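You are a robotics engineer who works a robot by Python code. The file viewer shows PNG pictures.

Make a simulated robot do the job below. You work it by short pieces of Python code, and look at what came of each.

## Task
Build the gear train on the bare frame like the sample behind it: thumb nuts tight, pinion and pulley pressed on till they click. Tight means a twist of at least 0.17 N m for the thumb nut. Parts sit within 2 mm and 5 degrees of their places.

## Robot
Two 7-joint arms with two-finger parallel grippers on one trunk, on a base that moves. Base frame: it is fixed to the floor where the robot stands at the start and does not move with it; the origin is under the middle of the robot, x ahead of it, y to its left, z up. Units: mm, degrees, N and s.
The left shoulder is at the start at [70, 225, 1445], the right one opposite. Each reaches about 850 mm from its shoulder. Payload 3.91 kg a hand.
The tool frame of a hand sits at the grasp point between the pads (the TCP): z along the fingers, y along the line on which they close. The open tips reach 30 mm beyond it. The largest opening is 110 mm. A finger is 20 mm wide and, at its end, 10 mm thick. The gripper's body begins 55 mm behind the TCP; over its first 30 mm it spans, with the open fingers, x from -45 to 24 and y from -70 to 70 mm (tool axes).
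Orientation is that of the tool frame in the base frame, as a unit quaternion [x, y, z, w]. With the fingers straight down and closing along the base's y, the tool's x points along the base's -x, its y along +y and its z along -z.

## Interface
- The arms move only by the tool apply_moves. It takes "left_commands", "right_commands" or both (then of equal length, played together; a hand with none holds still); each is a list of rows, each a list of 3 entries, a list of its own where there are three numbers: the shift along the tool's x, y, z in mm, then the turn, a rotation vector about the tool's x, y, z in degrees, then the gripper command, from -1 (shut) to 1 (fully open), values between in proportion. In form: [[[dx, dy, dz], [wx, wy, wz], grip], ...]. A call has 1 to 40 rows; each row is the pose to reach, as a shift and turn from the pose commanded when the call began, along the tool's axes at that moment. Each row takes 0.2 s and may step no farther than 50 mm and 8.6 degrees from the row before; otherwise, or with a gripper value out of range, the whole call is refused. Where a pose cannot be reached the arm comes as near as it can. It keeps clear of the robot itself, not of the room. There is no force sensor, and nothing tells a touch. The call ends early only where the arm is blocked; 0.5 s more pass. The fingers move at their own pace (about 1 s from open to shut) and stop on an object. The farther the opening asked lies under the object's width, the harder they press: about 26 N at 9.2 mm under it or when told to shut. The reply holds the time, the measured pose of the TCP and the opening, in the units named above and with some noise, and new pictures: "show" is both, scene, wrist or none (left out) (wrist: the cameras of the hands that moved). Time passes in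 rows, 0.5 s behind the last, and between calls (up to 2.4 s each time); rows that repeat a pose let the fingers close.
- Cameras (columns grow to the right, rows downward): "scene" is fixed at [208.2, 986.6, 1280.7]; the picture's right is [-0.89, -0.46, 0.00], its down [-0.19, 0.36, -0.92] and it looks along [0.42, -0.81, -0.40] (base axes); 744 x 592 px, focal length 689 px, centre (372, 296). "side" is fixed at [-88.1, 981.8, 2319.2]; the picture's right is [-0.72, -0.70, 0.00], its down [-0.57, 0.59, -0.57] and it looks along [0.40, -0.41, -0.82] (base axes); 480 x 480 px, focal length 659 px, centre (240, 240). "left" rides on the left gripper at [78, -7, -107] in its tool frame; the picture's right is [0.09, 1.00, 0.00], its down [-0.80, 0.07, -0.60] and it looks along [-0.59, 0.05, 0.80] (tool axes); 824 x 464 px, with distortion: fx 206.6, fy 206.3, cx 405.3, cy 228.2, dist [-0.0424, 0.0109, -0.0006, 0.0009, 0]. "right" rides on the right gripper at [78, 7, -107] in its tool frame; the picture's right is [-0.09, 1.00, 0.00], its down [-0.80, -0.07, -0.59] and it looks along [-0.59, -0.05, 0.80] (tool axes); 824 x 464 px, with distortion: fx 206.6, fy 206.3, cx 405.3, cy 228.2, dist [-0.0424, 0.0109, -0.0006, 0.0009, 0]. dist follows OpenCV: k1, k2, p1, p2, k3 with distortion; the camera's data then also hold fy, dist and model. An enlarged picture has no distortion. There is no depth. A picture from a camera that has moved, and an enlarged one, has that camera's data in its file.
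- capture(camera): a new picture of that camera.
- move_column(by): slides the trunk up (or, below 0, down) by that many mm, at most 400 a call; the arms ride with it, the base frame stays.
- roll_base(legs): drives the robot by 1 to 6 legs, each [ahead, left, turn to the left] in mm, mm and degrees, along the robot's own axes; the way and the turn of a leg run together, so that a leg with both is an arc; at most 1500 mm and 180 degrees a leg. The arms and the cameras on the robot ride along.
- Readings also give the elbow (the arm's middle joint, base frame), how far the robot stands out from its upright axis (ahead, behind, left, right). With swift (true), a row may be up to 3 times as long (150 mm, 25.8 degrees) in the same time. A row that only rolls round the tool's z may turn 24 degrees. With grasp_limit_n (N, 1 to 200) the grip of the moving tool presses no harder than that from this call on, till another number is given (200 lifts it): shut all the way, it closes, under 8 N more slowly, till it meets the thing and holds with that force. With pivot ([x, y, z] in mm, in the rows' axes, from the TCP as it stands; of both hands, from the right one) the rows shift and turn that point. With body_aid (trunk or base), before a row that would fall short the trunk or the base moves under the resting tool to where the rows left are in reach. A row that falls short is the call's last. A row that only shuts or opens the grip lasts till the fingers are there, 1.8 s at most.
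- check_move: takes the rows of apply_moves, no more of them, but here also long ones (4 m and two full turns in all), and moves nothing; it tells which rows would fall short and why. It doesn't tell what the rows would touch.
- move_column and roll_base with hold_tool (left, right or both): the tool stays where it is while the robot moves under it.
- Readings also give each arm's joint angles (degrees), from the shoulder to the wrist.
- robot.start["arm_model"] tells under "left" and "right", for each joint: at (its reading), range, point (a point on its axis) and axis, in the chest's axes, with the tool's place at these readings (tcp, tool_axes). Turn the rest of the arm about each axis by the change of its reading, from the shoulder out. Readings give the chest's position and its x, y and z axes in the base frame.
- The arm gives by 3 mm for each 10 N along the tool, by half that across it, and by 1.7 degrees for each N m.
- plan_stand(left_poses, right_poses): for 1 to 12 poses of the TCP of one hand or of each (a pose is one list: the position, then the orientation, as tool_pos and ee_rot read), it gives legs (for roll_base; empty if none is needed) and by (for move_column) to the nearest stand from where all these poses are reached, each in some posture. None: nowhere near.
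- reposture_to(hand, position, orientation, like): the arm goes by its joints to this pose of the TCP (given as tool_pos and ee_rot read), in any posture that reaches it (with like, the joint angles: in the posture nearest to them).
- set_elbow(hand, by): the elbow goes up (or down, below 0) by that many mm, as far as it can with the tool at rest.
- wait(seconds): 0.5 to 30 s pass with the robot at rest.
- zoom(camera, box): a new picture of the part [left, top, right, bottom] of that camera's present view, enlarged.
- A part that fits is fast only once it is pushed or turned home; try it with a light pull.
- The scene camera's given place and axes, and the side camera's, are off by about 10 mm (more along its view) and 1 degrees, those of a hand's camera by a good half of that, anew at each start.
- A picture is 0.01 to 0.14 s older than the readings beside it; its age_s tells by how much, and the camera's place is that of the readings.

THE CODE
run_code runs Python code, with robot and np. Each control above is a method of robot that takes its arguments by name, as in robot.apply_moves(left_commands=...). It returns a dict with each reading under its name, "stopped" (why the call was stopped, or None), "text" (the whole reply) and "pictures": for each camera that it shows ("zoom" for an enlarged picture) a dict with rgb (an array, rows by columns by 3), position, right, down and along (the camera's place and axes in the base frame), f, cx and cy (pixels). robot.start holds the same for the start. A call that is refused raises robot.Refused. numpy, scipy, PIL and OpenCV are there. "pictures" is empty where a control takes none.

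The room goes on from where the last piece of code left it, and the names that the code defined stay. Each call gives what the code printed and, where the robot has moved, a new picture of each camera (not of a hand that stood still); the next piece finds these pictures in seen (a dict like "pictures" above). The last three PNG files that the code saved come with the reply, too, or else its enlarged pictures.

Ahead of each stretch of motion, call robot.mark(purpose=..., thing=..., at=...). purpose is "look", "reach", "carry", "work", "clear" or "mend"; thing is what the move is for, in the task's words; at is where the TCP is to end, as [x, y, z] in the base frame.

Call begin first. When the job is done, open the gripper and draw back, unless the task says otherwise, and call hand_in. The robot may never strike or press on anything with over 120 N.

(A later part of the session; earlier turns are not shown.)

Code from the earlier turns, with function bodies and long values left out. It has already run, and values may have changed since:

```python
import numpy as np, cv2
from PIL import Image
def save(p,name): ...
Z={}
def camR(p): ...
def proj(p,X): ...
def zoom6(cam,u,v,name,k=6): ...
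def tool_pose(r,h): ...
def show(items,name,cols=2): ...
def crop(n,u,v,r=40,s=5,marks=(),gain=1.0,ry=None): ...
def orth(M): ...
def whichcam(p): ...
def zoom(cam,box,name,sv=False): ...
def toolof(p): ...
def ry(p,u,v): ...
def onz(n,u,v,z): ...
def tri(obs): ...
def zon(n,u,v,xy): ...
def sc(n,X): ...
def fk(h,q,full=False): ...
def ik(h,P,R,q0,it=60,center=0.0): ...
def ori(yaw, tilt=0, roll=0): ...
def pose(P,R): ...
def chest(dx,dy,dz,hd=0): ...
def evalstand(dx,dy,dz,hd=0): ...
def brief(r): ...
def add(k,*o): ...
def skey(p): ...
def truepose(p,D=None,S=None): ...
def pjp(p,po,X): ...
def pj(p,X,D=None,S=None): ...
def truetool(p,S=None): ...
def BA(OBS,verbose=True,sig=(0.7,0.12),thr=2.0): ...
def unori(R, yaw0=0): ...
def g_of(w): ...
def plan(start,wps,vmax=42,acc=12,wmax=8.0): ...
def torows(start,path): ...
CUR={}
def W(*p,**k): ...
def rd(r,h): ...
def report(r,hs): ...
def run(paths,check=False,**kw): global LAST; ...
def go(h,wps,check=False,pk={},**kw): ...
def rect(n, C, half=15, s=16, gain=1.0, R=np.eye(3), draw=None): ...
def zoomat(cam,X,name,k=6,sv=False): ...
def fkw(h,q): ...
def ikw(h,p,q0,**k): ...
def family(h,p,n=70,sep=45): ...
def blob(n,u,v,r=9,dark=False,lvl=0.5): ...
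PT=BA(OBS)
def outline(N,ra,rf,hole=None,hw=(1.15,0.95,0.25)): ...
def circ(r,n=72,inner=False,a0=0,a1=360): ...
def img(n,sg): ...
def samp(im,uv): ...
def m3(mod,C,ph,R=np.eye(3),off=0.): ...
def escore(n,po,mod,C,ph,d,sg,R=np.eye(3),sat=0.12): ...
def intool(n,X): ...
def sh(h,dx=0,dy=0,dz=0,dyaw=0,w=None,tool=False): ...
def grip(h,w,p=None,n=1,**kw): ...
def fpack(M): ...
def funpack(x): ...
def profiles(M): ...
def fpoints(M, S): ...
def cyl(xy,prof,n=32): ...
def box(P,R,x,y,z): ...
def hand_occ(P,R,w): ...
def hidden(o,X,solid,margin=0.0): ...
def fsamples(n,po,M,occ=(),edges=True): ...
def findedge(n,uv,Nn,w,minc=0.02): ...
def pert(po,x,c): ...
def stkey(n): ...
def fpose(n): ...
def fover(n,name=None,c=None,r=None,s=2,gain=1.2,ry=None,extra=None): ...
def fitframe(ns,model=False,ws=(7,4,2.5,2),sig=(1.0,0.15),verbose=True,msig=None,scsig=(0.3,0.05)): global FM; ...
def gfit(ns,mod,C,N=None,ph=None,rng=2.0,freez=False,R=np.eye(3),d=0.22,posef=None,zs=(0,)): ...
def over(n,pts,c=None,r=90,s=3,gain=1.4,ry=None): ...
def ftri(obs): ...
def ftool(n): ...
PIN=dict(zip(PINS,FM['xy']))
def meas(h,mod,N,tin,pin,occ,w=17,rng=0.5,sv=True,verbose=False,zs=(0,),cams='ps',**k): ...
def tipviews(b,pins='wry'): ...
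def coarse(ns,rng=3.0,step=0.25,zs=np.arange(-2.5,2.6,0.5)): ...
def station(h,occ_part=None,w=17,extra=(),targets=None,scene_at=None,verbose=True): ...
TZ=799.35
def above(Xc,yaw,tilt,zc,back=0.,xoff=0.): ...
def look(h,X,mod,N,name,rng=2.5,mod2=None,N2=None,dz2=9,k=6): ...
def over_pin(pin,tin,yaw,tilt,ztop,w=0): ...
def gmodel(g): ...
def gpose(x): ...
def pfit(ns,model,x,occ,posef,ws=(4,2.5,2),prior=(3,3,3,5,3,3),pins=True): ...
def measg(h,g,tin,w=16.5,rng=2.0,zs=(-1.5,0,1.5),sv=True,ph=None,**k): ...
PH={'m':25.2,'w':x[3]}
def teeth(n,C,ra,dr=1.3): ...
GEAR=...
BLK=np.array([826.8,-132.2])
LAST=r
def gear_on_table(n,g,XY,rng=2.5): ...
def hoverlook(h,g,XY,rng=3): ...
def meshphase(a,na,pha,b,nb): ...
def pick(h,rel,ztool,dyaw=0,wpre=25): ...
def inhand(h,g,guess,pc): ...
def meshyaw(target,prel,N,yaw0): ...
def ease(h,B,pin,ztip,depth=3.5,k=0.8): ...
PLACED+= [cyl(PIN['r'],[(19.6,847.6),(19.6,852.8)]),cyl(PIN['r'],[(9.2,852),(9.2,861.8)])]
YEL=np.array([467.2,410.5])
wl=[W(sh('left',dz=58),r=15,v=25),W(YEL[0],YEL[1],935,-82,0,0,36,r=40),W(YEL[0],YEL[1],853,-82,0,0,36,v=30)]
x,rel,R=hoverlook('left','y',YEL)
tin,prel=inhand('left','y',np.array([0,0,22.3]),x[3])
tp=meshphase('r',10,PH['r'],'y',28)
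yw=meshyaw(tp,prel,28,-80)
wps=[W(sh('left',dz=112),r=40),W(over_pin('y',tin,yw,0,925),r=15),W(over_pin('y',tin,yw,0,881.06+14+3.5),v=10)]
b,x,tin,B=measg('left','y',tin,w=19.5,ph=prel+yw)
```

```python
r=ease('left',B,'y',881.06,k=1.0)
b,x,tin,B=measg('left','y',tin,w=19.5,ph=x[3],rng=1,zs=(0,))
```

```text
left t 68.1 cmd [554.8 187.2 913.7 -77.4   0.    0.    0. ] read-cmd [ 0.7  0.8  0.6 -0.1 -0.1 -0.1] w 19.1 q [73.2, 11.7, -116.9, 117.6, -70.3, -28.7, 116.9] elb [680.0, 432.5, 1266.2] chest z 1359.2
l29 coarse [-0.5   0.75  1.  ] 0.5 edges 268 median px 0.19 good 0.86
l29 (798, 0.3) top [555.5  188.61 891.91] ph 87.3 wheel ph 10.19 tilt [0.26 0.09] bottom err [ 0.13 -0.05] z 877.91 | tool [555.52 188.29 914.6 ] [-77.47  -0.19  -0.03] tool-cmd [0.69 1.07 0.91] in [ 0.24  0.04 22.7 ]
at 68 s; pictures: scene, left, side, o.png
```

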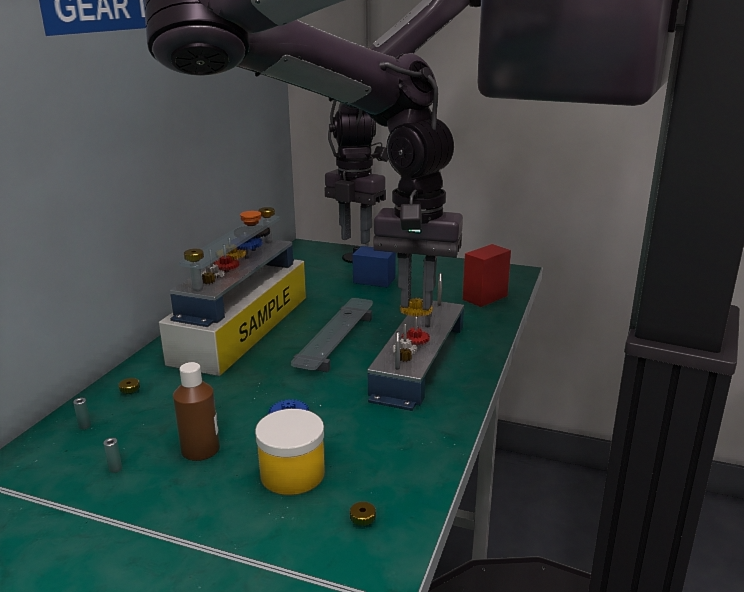

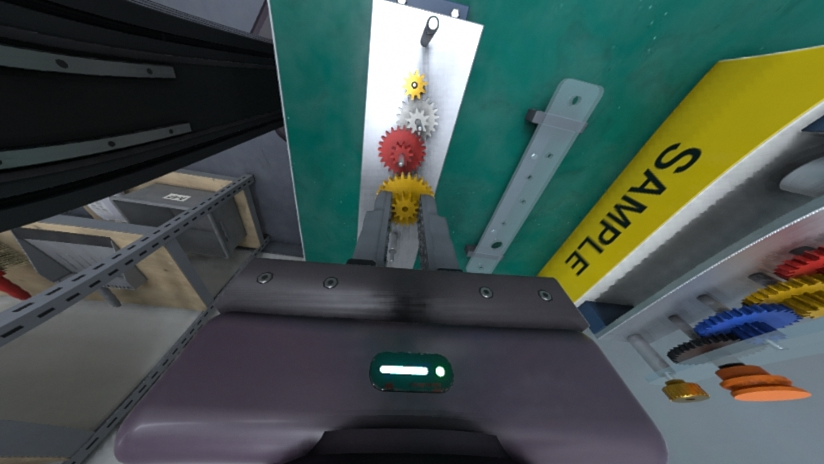

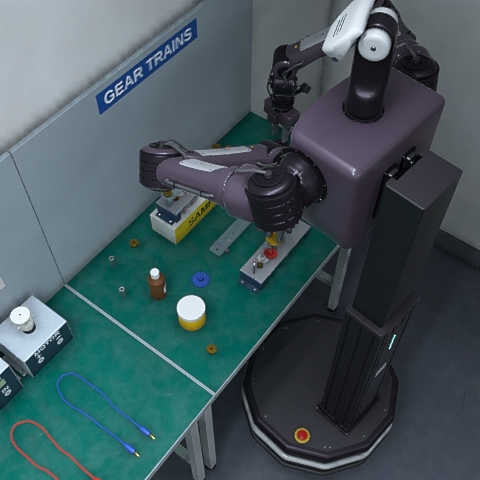

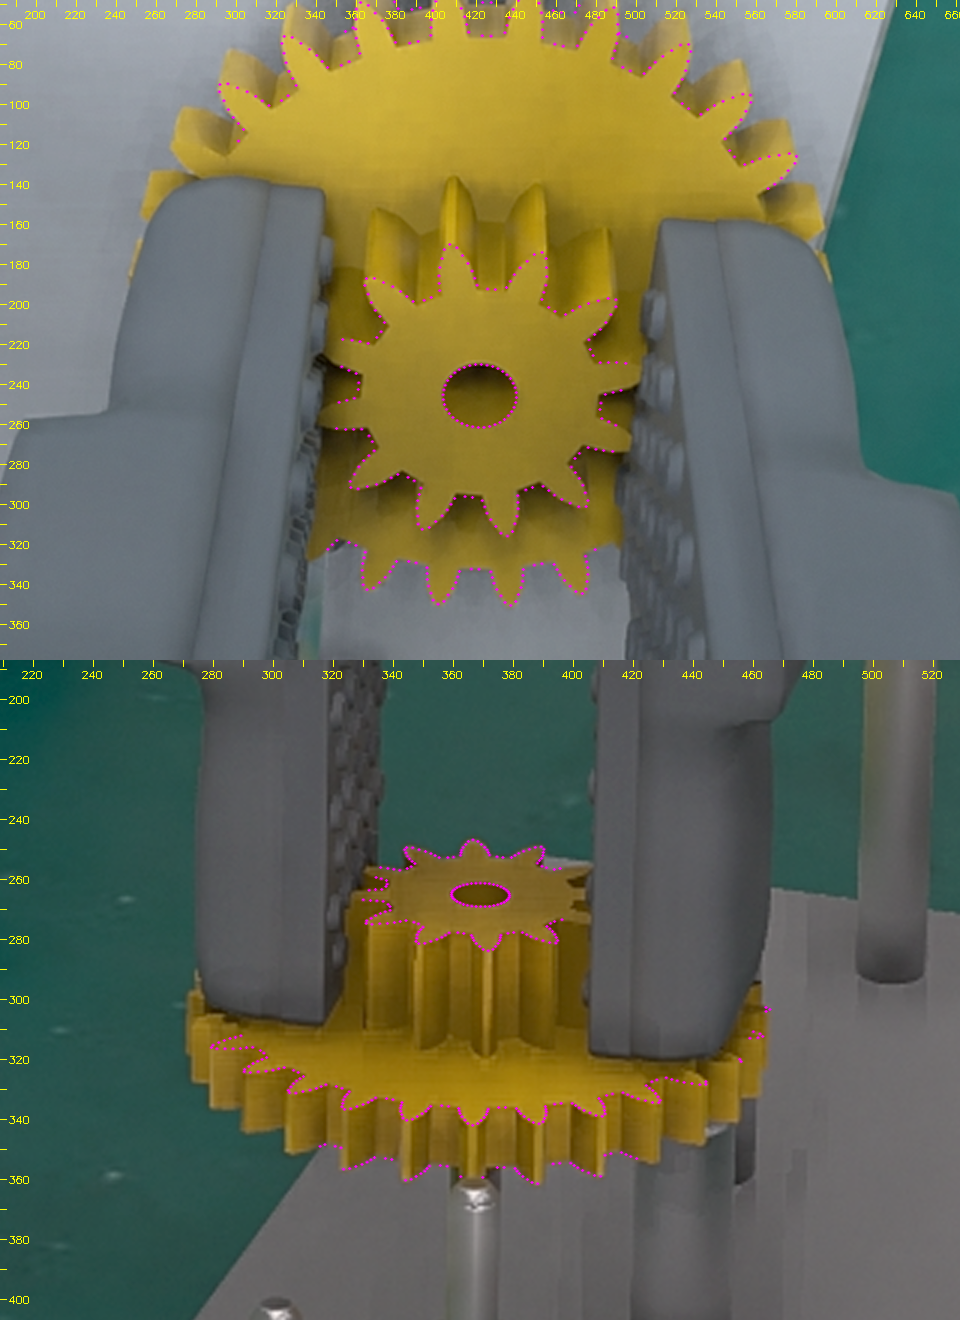

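```python
r=go('left',[W(sh('left',-0.1,0,-14,0.35),v=7,r=2),W(sh('left',-0.1,0,-23.2,0.35),v=3)])
b,x,tin,B=measg('left','y',tin,w=19.5,ph=x[3],rng=1,zs=(0,),sv=False)
assert B[2]<856.5
robot.mark(purpose='clear',thing='yellow gear',at=sh('left',dz=55)[:3].tolist())
r=grip('left',30)
b,x,_,B=measg('left','y',tin+[0,0,1],w=30,ph=x[3],rng=1,zs=(-1,0,1));PH['y']=x[3]
PLACED+= [cyl(PIN['y'],[(22.6,854.1),(22.6,859.3)]),cyl(PIN['y'],[(10.7,859),(10.7,868.3)])]
BLU=np.array([641.0,384.6])
wl=[W(sh('left',dz=52),r=15,v=25),W(BLU[0],BLU[1],935,-80,0,0,34,r=40),W(BLU[0],BLU[1],853,-80,0,0,34,v=30)]
rr=go('left',wl+[W(BLU[0],BLU[1],835,-80,0,0,34)],check=True)
```

```text
left t 69.4 cmd [554.7 187.2 890.5 -77.    0.    0.    0. ] read-cmd [ 0.6 -0.6  0.4 -0.1 -0.1  0.1] w 19.1 q [71.2, 11.2, -119.5, 113.9, -66.4, -30.2, 113.8] elb [675.6, 431.4, 1255.5] chest z 1360.2
l30 coarse [0.75 1.25 0.5 ] 0.49 edges 314 median px 0.2 good 0.9
l30 (537, 0.37) top [555.6  188.74 868.55] ph 87.8 wheel ph 10.69 tilt [0.32 0.18] bottom err [0.21 0.1 ] z 854.55 | tool [555.66 188.3  891.12] [-76.94  -0.36   0.02] tool-cmd [0.93 1.08 0.62] in [ 0.3   0.05 22.58]
left t 70.2 cmd [554.7 187.2 890.5 -77.    0.    0.   30. ] read-cmd [ 1.1  0.2  0.2 -0.1 -0.2  0.1] w 30.0 q [71.2, 11.1, -119.5, 113.8, -66.5, -30.0, 113.7] elb [676.9, 428.8, 1256.7] chest z 1360.2
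l31 coarse [1.25 1.75 0.  ] 0.45 edges 328 median px 0.22 good 0.87
l31 (658, 0.35) top [555.35 188.55 868.11] ph 87.9 wheel ph 10.72 tilt [0.2  0.11] bottom err [-0.02 -0.12] z 854.11 | tool [556.23 187.96 891.08] [-76.96  -0.44   0.13] tool-cmd [1.51 0.74 0.58] in [ 0.59 -0.68 22.97]
12 rows; every row is in reach
at 70 s; pictures: scene, left, side, o.png
```

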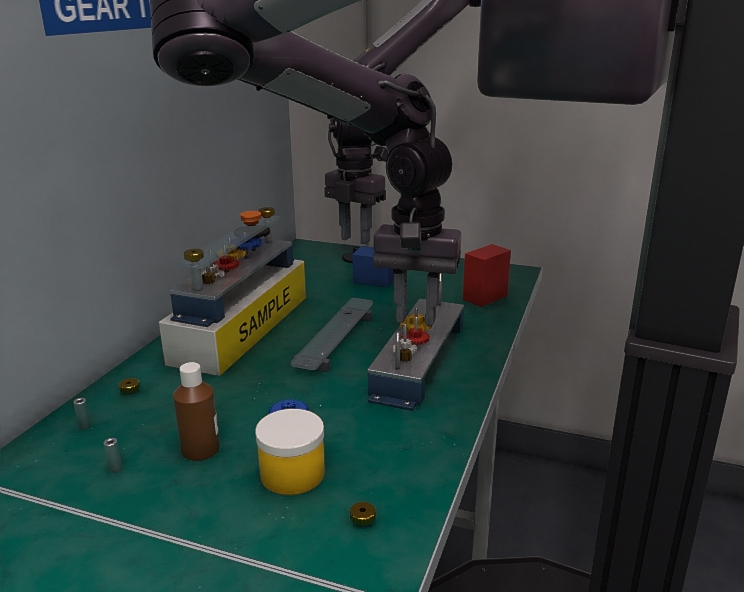

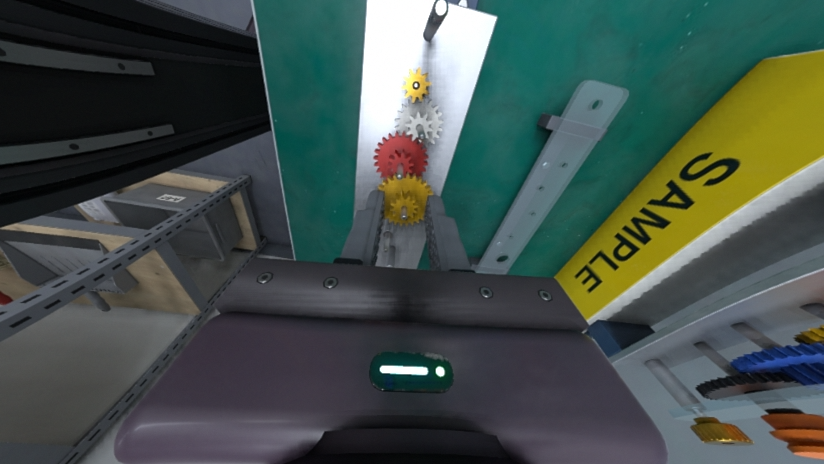

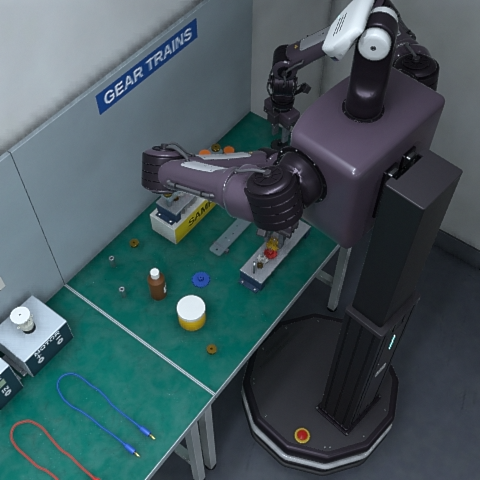

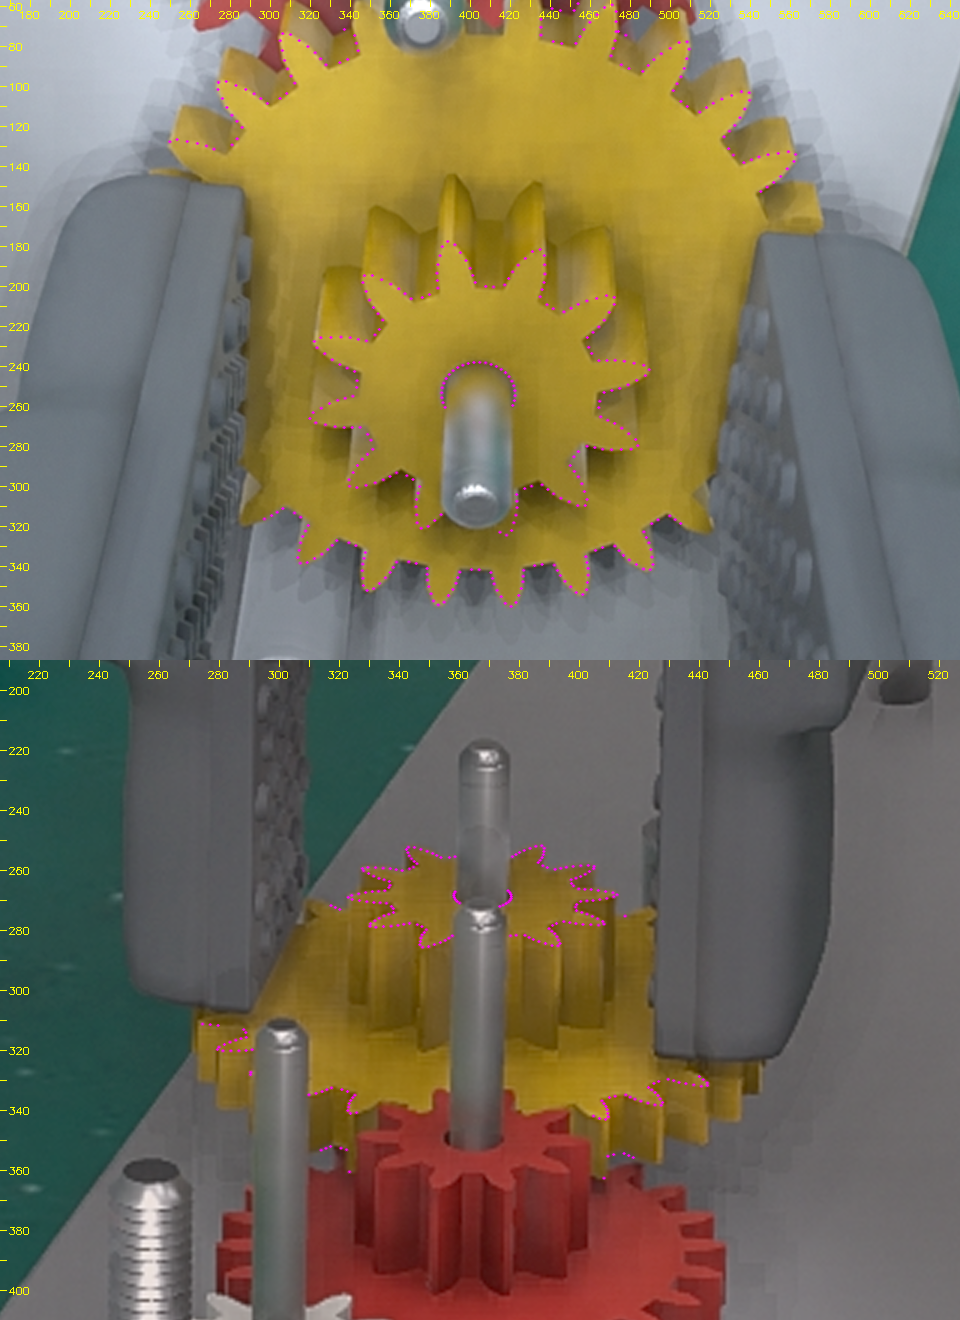

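```python
robot.mark(purpose='reach',thing='blue gear',at=[BLU[0],BLU[1],835.5])
r=go('left',wl)
x,rel,R=hoverlook('left','b',BLU)
```

```text
left t 73.7 cmd [641.  384.6 853.  -80.    0.    0.   34. ] read-cmd [-1.5  0.  -0.3  0.1 -0.1 -0.1] w 34.1 q [72.8, 51.5, -122.9, 111.2, -48.4, -25.7, 62.9] elb [583.9, 611.4, 1289.7] chest z 1360.3
l32t b [640.13 383.97 813.35] small 28.0 0.604 wheel [640.06 384.19 804.35] 9.96 0.615 common tooth 100.0 off 0.08
fit [640.1  384.1  813.4   99.96   0.21   0.05] (580, 0.42) rel [ -0.55  -0.46 -40.66] in tool [-0.49 -0.69 40.65] cam tool [640.6 384.6 854.1] [-79.8  -0.2  -0.1] read [639.5 384.6 852.7 -79.9  -0.1  -0.1]
at 74 s; pictures: scene, left, side, o.png
```

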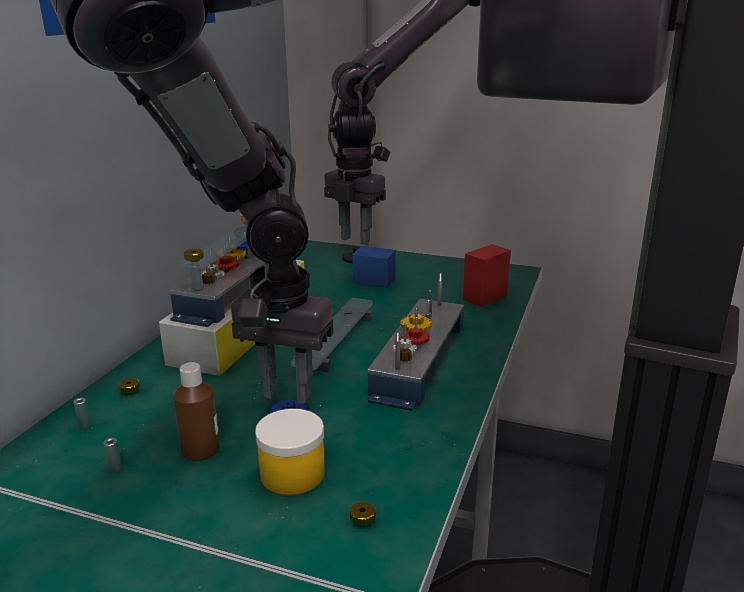

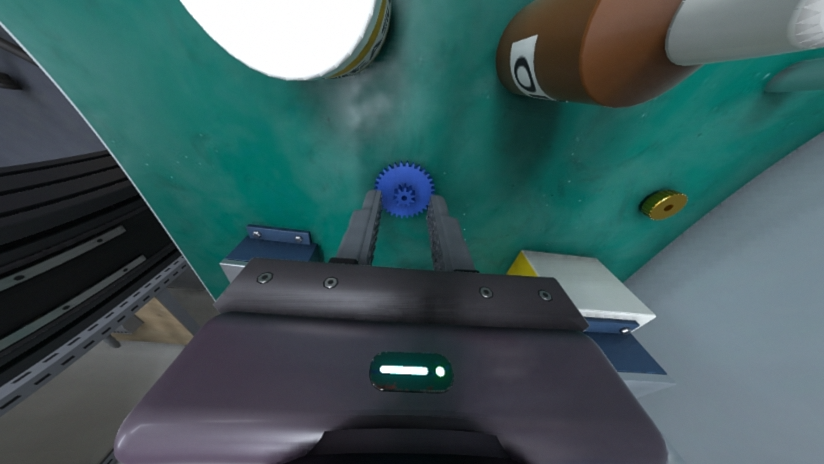

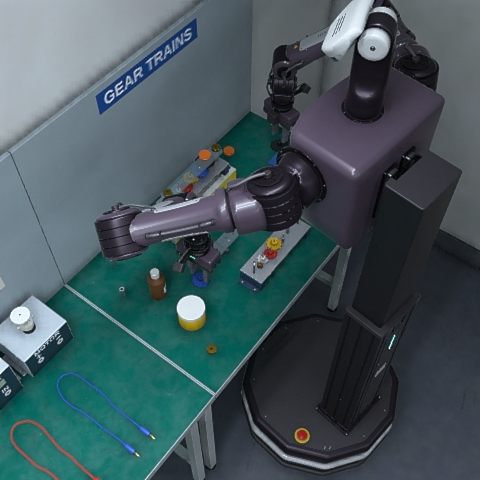

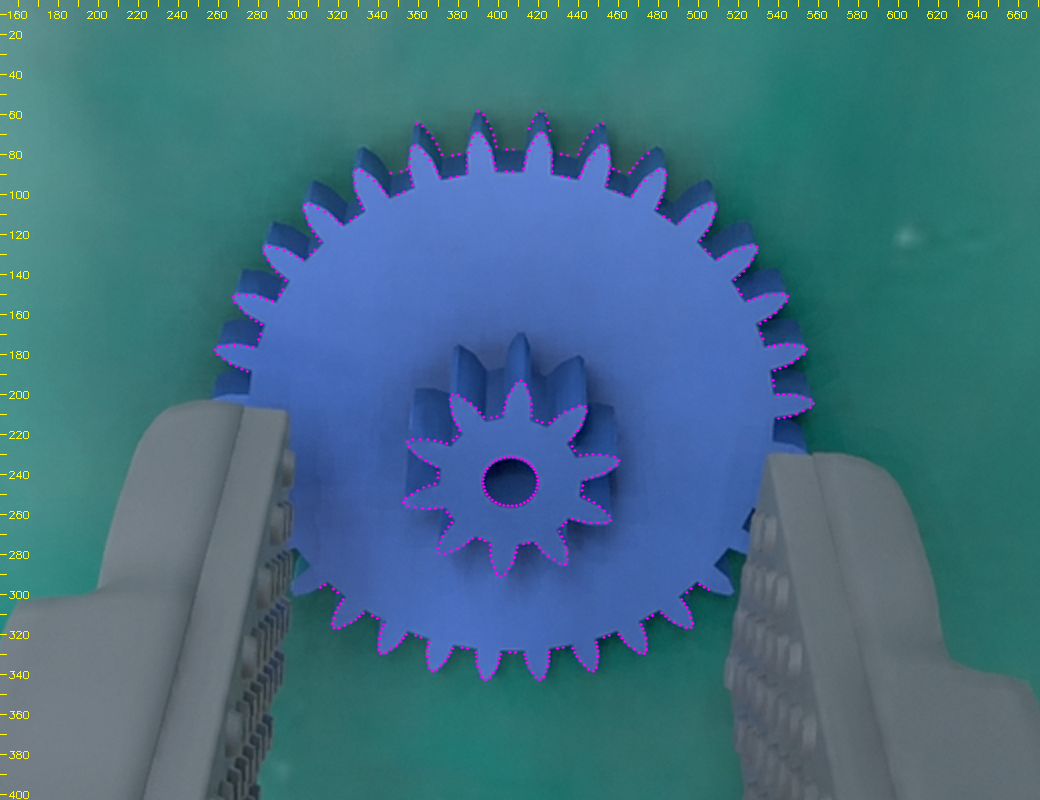

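```python
r=pick('left',rel,22.0,wpre=25)
tin,prel=inhand('left','b',np.array([0,0,22.3]),x[3])
assert 14.5<LAST['left_gripper_width']<17.5 and np.linalg.norm(tin-[0,0,22.5])<2
tp=meshphase('y',12,PH['y'],'b',32);yw=meshyaw(tp,prel,32,-80);print(tp,yw)
wps=[W(sh('left',dz=112),r=40),W(over_pin('b',tin,yw,0,925),r=15),W(over_pin('b',tin,yw,0,881.06+14+3.5),v=10)]
for w in wps[1:]: w['p'][:4]-=[0.5,0.4,0.5,0.0]
rr=go('left',wps,check=True);assert 'every row' in rr['text']
robot.mark(purpose='carry',thing='blue gear',at=over_pin('b',tin,yw,0,875)[:3].tolist())
r=go('left',wps)
b,x,tin,B=measg('left','b',tin,w=16.5,ph=prel+yw)
```

```text
left t 75.5 cmd [640.4 384.1 834.3 -80.    0.    0.    0. ] read-cmd [ 0.4  0.1  0.3  0.1 -0.2  0.1] w 15.9 q [70.4, 49.8, -123.1, 107.8, -46.0, -25.6, 61.3] elb [589.7, 605.4, 1282.8] chest z 1360.3
in hand [641.85 384.6  813.47  99.03   0.19   0.14] (482, 0.5) in tool [-0.07  0.01 22.25] phase-yaw 178.81
8.608983948696249 -80.20023069879582
13 rows; every row is in reach
left t 78.5 cmd [551.  155.6 920.3 -80.2   0.    0.    0. ] read-cmd [ 2.6 -1.4 -1.4 -0.1  0.1  0.1] w 15.9 q [76.5, 3.6, -117.7, 114.6, -69.0, -24.2, 119.1] elb [685.6, 389.4, 1280.7] chest z 1358.9
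l34 coarse [0.75 1.25 0.5 ] 0.54 edges 237 median px 0.17 good 0.92
l34 (970, 0.45) top [553.46 155.69 897.1 ] ph 98.6 wheel ph 8.61 tilt [0.07 0.16] bottom err [ 1.86 -0.26] z 883.1 | tool [553.44 155.96 919.72] [-80.2   -0.03   0.17] tool-cmd [ 2.41  0.32 -0.6 ] in [-0.28  0.03 22.62]
at 78 s; pictures: scene, left, side, o.png
```

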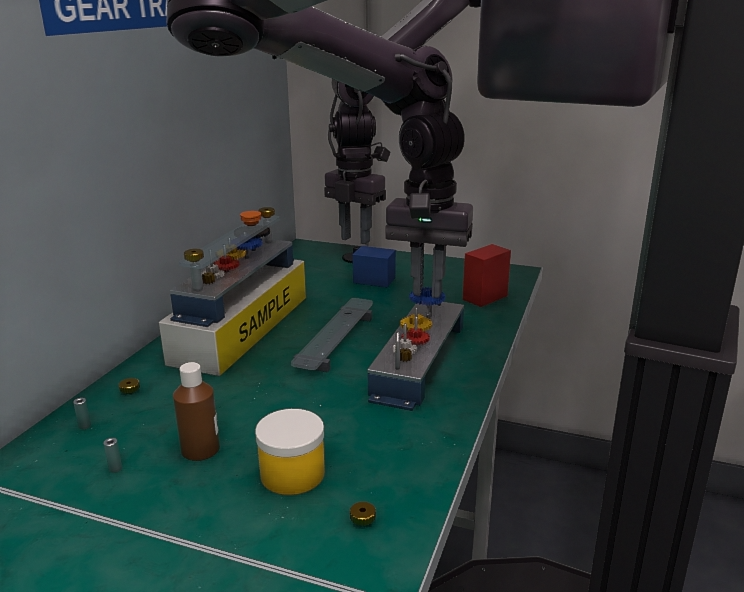

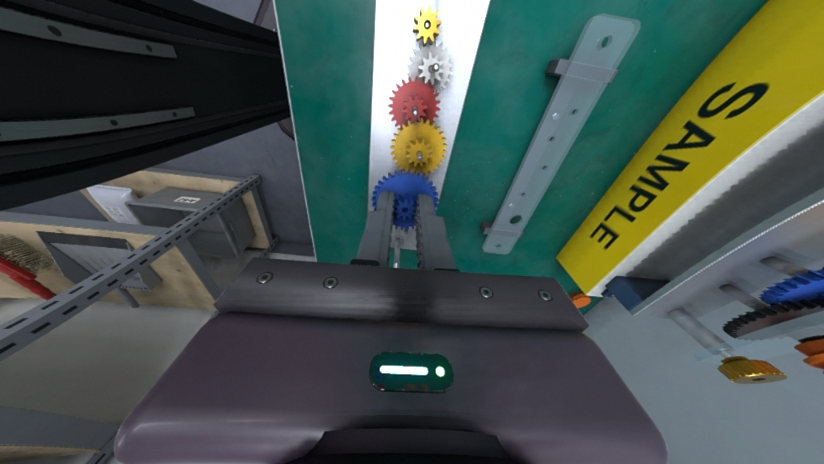

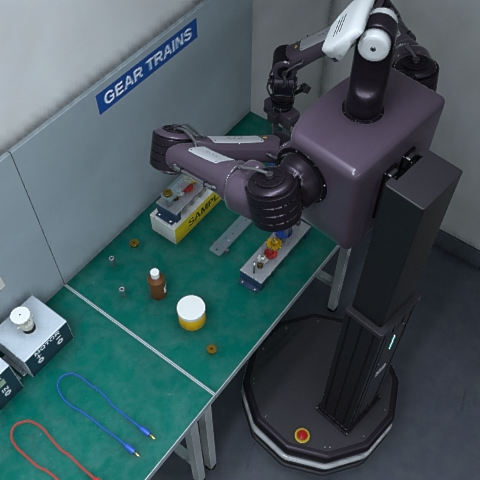

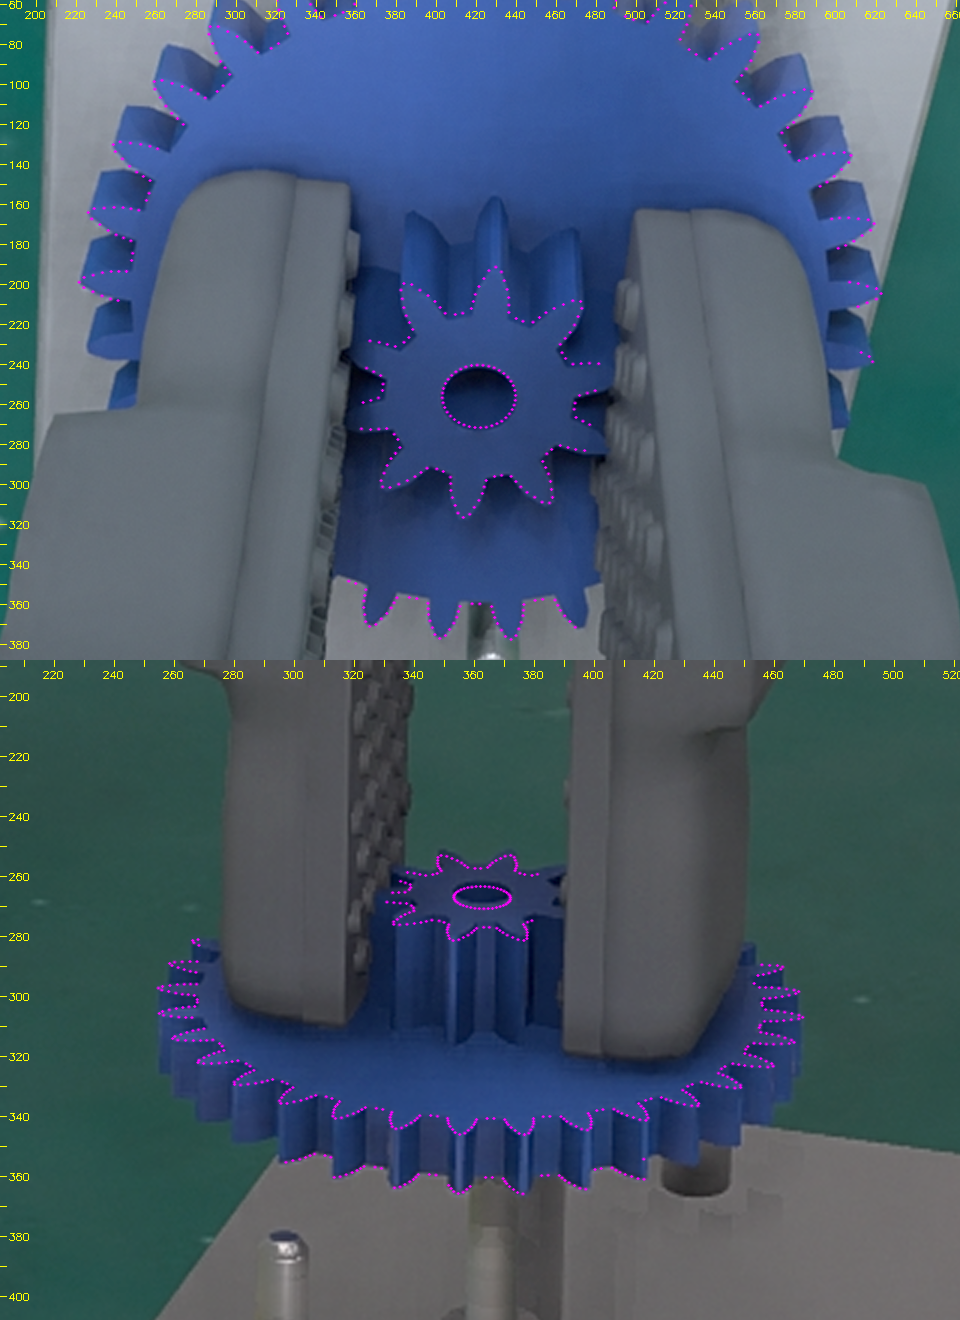

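```python
r=go('left',[W(sh('left',-1.6,0.25,-1.0),v=2)])
b,x,tin,B=measg('left','b',tin,w=16.5,ph=x[3],rng=1,zs=(0,),sv=False);save(Z[b+'s'],'o.png')
```

```text
left t 78.9 cmd [549.4 155.9 919.3 -80.2   0.    0.    0. ] read-cmd [ 0.3 -1.2  0.9 -0.1  0.2  0. ] w 15.9 q [76.4, 3.5, -117.7, 114.9, -69.2, -24.4, 119.5] elb [687.5, 388.8, 1280.3] chest z 1358.9
l35 coarse [0.75 1.5  0.  ] 0.56 edges 239 median px 0.16 good 0.91
l35 (968, 0.54) top [551.83 155.71 897.46] ph 98.6 wheel ph 8.58 tilt [0.08 0.09] bottom err [ 0.25 -0.23] z 883.46 | tool [551.75 156.02 920.14] [-80.19  -0.03   0.12] tool-cmd [2.32 0.13 0.83] in [-0.32  0.07 22.68]
at 79 s; pictures: scene, side, o.png
```

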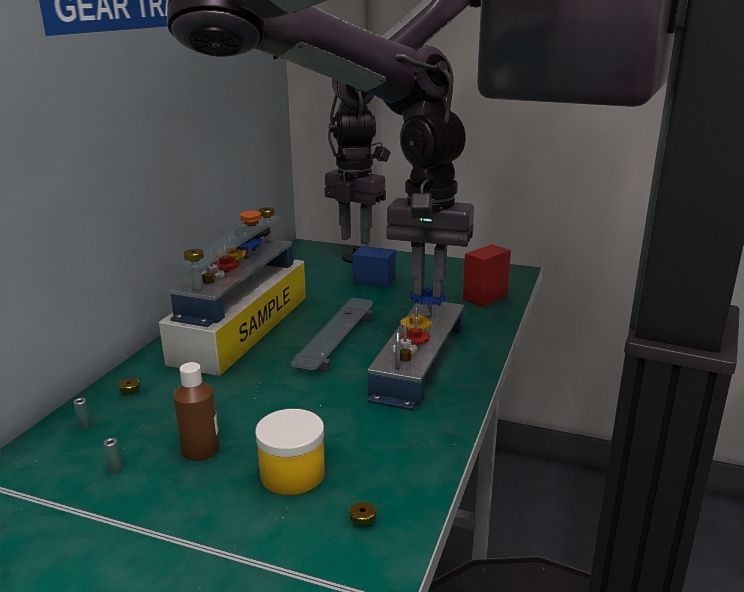

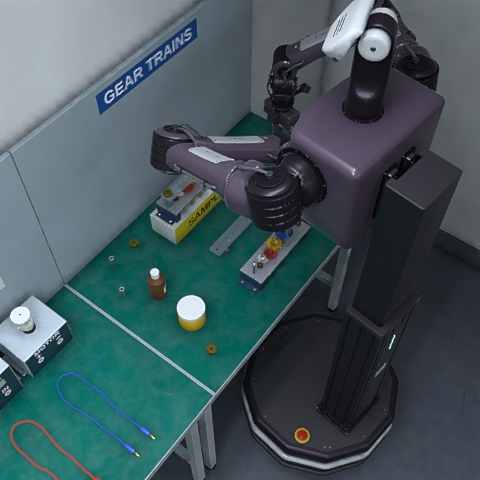

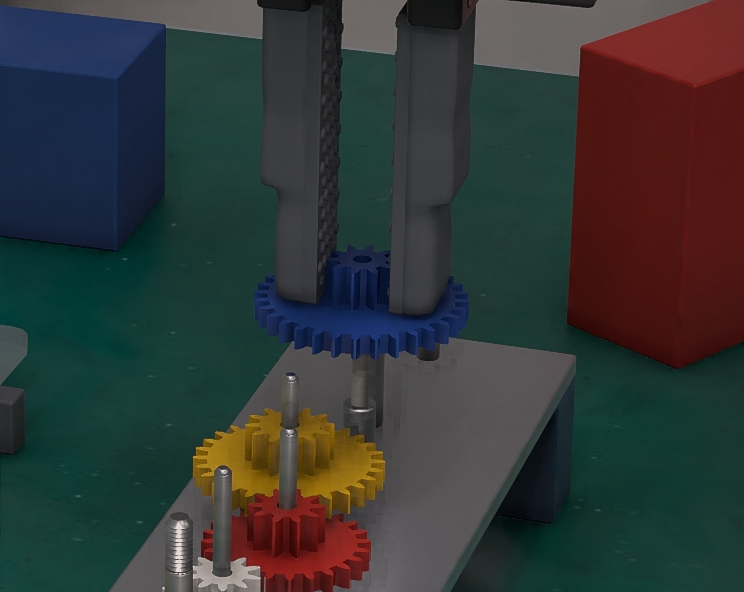

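```python
r=ease('left',B,'b',881.06,k=0.6)
b,x,tin,B=measg('left','b',tin,w=16.5,ph=x[3],rng=1,zs=(0,),sv=False)
assert B[2]<879 and np.linalg.norm(B[:2]-PIN['b'])<0.7
e=(PIN['b']-B[:2])*0.6;dz=860.9-B[2]
r=go('left',[W(sh('left',e[0],e[1],dz+9),v=6,r=2),W(sh('left',e[0],e[1],dz),v=3)])
b,x,tin,B=measg('left','b',tin,w=16.5,ph=x[3],rng=1,zs=(0,),sv=False)
assert B[2]<863
robot.mark(purpose='clear',thing='blue gear',at=sh('left',dz=50)[:3].tolist())
r=grip('left',30)
b,x,_,B=measg('left','b',tin+[0,0,1],w=30,ph=x[3],rng=1,zs=(-1,0,1));PH['b']=x[3]
PLACED+= [cyl(PIN['b'],[(25.6,860.6),(25.6,865.8)]),cyl(PIN['b'],[(9.2,865),(9.2,874.8)])]
```

```text
left t 80.4 cmd [549.3 156.  913.4 -80.2   0.    0.    0. ] read-cmd [ 1.6  0.5 -0.7 -0.1  0.2  0.1] w 15.9 q [75.8, 3.8, -118.4, 114.3, -68.3, -25.1, 118.6] elb [687.0, 391.0, 1275.8] chest z 1358.8
l36 coarse [0.25 2.   0.  ] 0.52 edges 253 median px 0.2 good 0.92
l36 (966, 0.42) top [551.38 156.28 891.57] ph 98.6 wheel ph 8.63 tilt [-0.13  0.07] bottom err [-0.19  0.28] z 877.57 | tool [551.3  156.77 914.43] [-80.19   0.22   0.12] tool-cmd [2.02 0.74 1.02] in [-0.41  0.05 22.87]
left t 81.6 cmd [549.4 155.9 896.7 -80.2   0.    0.    0. ] read-cmd [ 0.8  0.2 -0.  -0.2  0.  -0.2] w 15.9 q [73.9, 3.4, -120.1, 111.9, -66.4, -26.6, 116.4] elb [681.3, 390.5, 1266.2] chest z 1358.9
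l37 coarse [-0.25  1.75  0.5 ] 0.57 edges 308 median px 0.21 good 0.95
l37 (790, 0.43) top [551.3  156.28 875.24] ph 98.6 wheel ph 8.62 tilt [0.04 0.01] bottom err [-0.26  0.32] z 861.24 | tool [551.18 156.56 897.86] [-80.2    0.04  -0.01] tool-cmd [1.78 0.7  1.11] in [-0.28  0.07 22.62]
left t 82.4 cmd [549.4 155.9 896.7 -80.2   0.    0.   30. ] read-cmd [-0.3  0.9  0.3 -0.2  0.1 -0.1] w 30.0 q [73.9, 3.5, -120.1, 111.9, -66.4, -26.5, 116.4] elb [686.9, 391.5, 1266.5] chest z 1358.8
l38 coarse [0.  2.  1.5] 0.54 edges 318 median px 0.24 good 0.93
l38 (735, 0.52) top [551.31 156.27 874.89] ph 98.6 wheel ph 8.55 tilt [ 0.62 -0.12] bottom err [-0.22  0.45] z 860.89 | tool [550.35 157.64 897.58] [-80.22  -0.01   0.05] tool-cmd [0.96 1.78 0.83] in [-1.52  0.72 22.69]
at 82 s; pictures: scene, left, side, o.png
```

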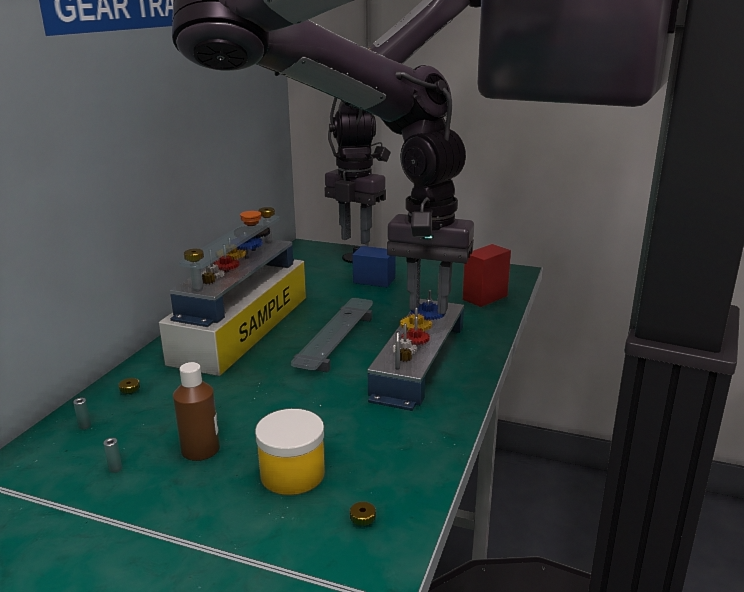

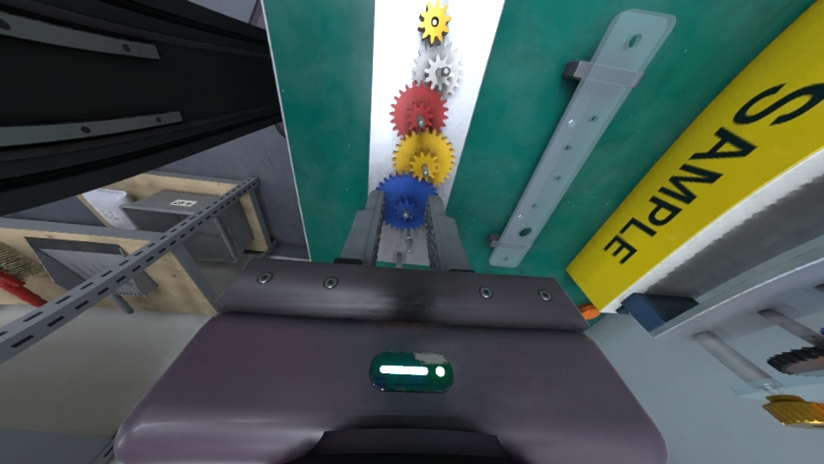

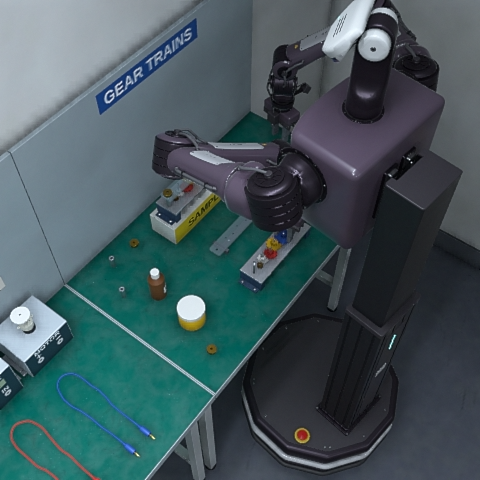

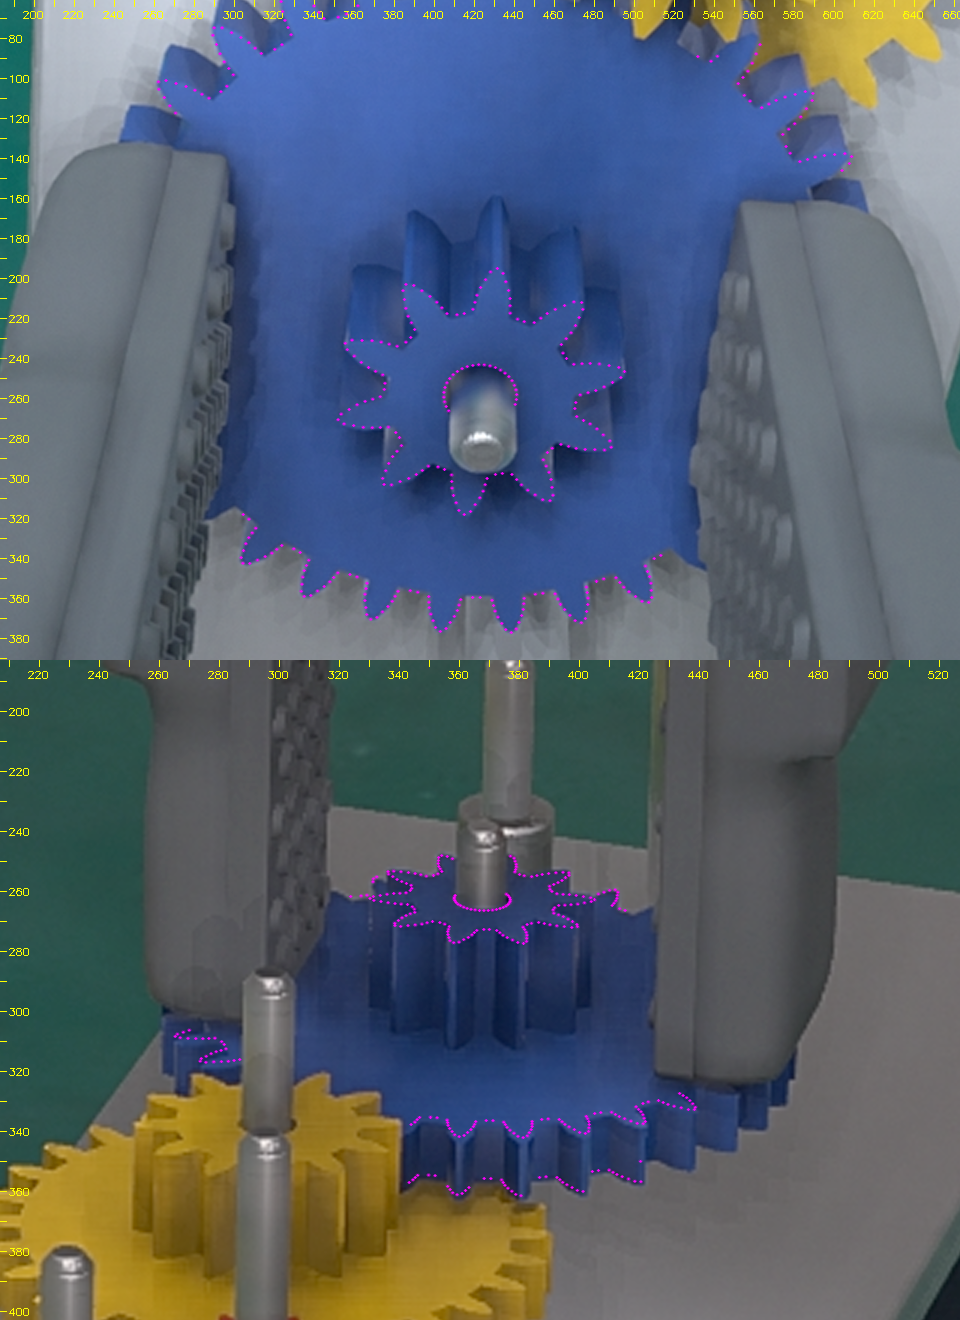

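```python
print('motor box',tri([('l1_p',774,352),('r1_l',742,293)]),tri([('l1_p',785,305),('r1_l',781,234)]) ,onz('l1_p',765,424,TZ),onz('l1_p',768,334,TZ))
print('wall left',onz('l3_sn',632,0,TZ),onz('l3_sn',445,459,TZ))
p=zoom('scene',[330,20,530,270],'wrist',True);P,R,pts=fkw('left',LAST['left_joint angles']);print(sc('wrist',pts[5]),[pj('wrist',q).round() for q in list(pts[4:])+[P]],fk('left',LAST['left_joint angles'],True)[3][4:].round(2))
p=zoomat('right',np.r_[BLK,TZ+10],'rk2',5)
Ck,phk,s=gfit('rk2',outline(36,28.35,25.2),np.r_[BLK,TZ+5],36,rng=3);Ck,phk,s=gfit('rk2',outline(36,28.35,25.2),Ck,36,ph=phk,rng=0,freez=True);print(Ck,phk,s,toolof(p)[0])
best=max((escore('rk2',truepose(p),circ(2.22,40,True),Ck+[0,0,z],0,0.25,0.7),z) for z in np.arange(14,22,0.1));print(best)
print(max((escore('rk2',truepose(p),circ(r_,60),Ck+[0,0,best[1]],0,0.2,0.7),r_) for r_ in np.arange(6,8,0.05)))
Image.fromarray(over('rk2',[m3(outline(36,28.35,25.2),Ck,phk),m3(circ(7),Ck+[0,0,best[1]],0),m3(circ(2.22),Ck+[0,0,best[1]],0)],r=240,ry=200,s=2,gain=2)).save('o.png')
```

```text
motor box (array([784.47974798, 729.35193319, 803.97500574]), [0.53, 0.53]) (array([748.60049075, 731.69324801, 801.13635462]), [0.29, 0.29]) [850.17416939 733.51159868 799.35      ] [772.85477673 722.84915455 799.35      ]
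wall left [905.78996853 553.87327059 799.35      ] [926.66036953 396.6965244  799.35      ]
0.5441362844588891 [array([344., 174.]), array([387., 308.]), array([384., 406.]), array([376., 628.])] [[-0.86  0.26  0.44]
 [ 0.3   0.96  0.  ]
 [-0.01  0.    1.  ]]
[ 825.80069589 -131.27366901  802.83315003] 2.950181961817766 0.573 [ 827.94827938 -133.92327912  866.51673246]
(0.8377570893060341, 18.599999999999984)
(0.5065464898153021, 6.499999999999998)
at 82 s; pictures: wrist.png, o.png
```

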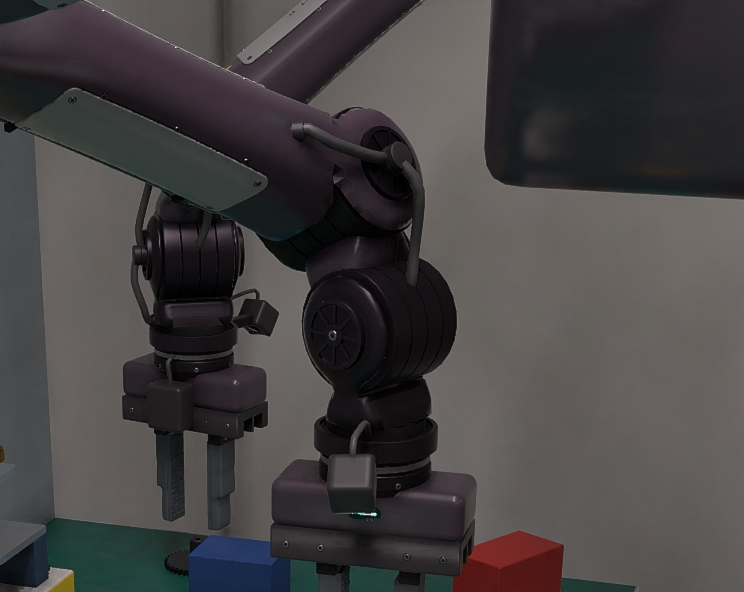

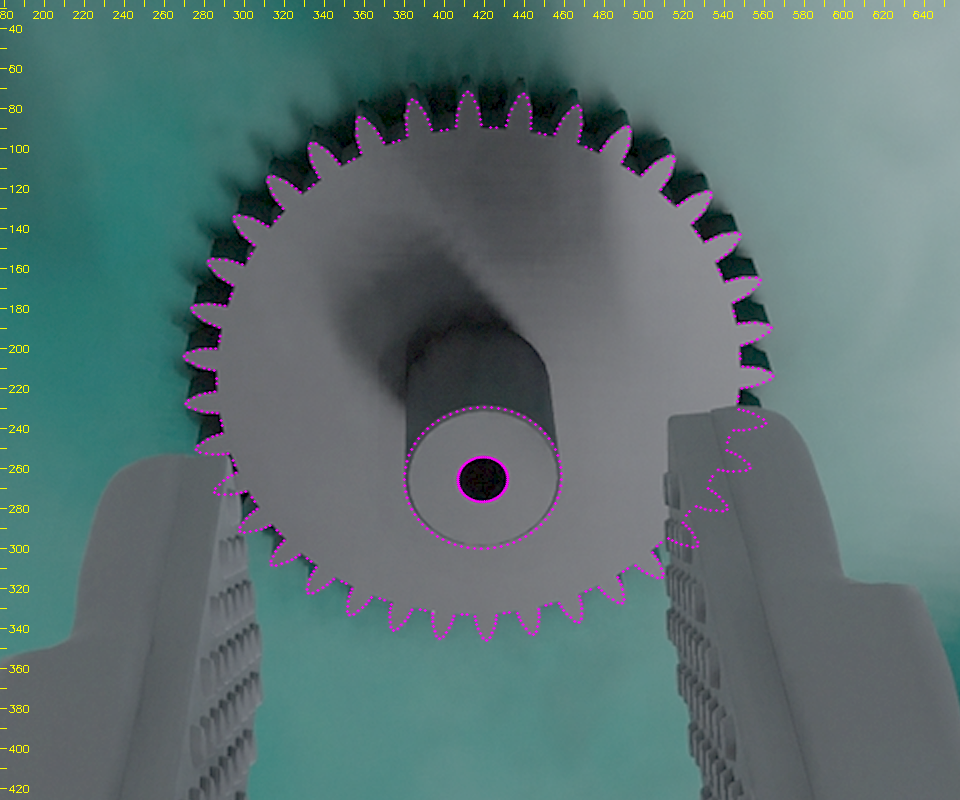

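```python
GEAR['k']['H']=18.5;GEAR['k']['rs']=6.95
SP1=np.array([751.5,563.8])
wl=[W(sh('left',dz=55),r=15,v=25),W(SP1[0],SP1[1],975,-82.6,0,0,32,r=35),W(SP1[0],SP1[1],880,-82.6,0,0,32,v=30)]
pl=plan(CUR['left'],wl);d=np.linalg.norm(pl[:,:2]-[687,494],axis=1);print([(round(a),round(b)) for a,b in zip(d,pl[:,2]-30)])
rr=go('left',wl+[W(SP1[0],SP1[1],852,-82.6,0,0,32)],check=True);assert 'every row' in rr['text']
robot.mark(purpose='reach',thing='spacer',at=[SP1[0],SP1[1],880])
r=go('left',wl)
p=zoomat('right',np.r_[BLK,TZ+10],'rk3',5);P,R=toolof(p)
Ck,phk,s=gfit('rk3',outline(36,28.35,25.2),P+[-2.15,2.65,-63.7],36,ph=2.95,rng=3);Ck,phk,s=gfit('rk3',outline(36,28.35,25.2),Ck,36,ph=phk,rng=0,freez=True);print(Ck-P,phk,s,P)
rel=Ck+[0,0,18.5]-P
```

```text
[(365, 874), (365, 894), (361, 918), (327, 924), (286, 926), (245, 928), (204, 930), (164, 932), (123, 934), (84, 936), (47, 938), (27, 940), (51, 943), (87, 935), (95, 904), (95, 876), (95, 857), (95, 850)]
19 rows; every row is in reach
left t 87.0 cmd [751.5 563.8 880.  -82.6   0.    0.   32. ] read-cmd [-0.1  0.5 -1.7 -0.1 -0.   0.2] w 31.8 q [82.5, 63.0, -122.7, 88.3, -50.5, -2.4, 32.4] elb [541.7, 645.0, 1327.5] chest z 1359.5
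[ -2.12575114   1.32446058 -64.04134697] 2.9142610006638168 0.589 [ 826.86242063 -131.42413406  866.67360535]
at 87 s; pictures: scene, left, side, 430_zoom.png
```

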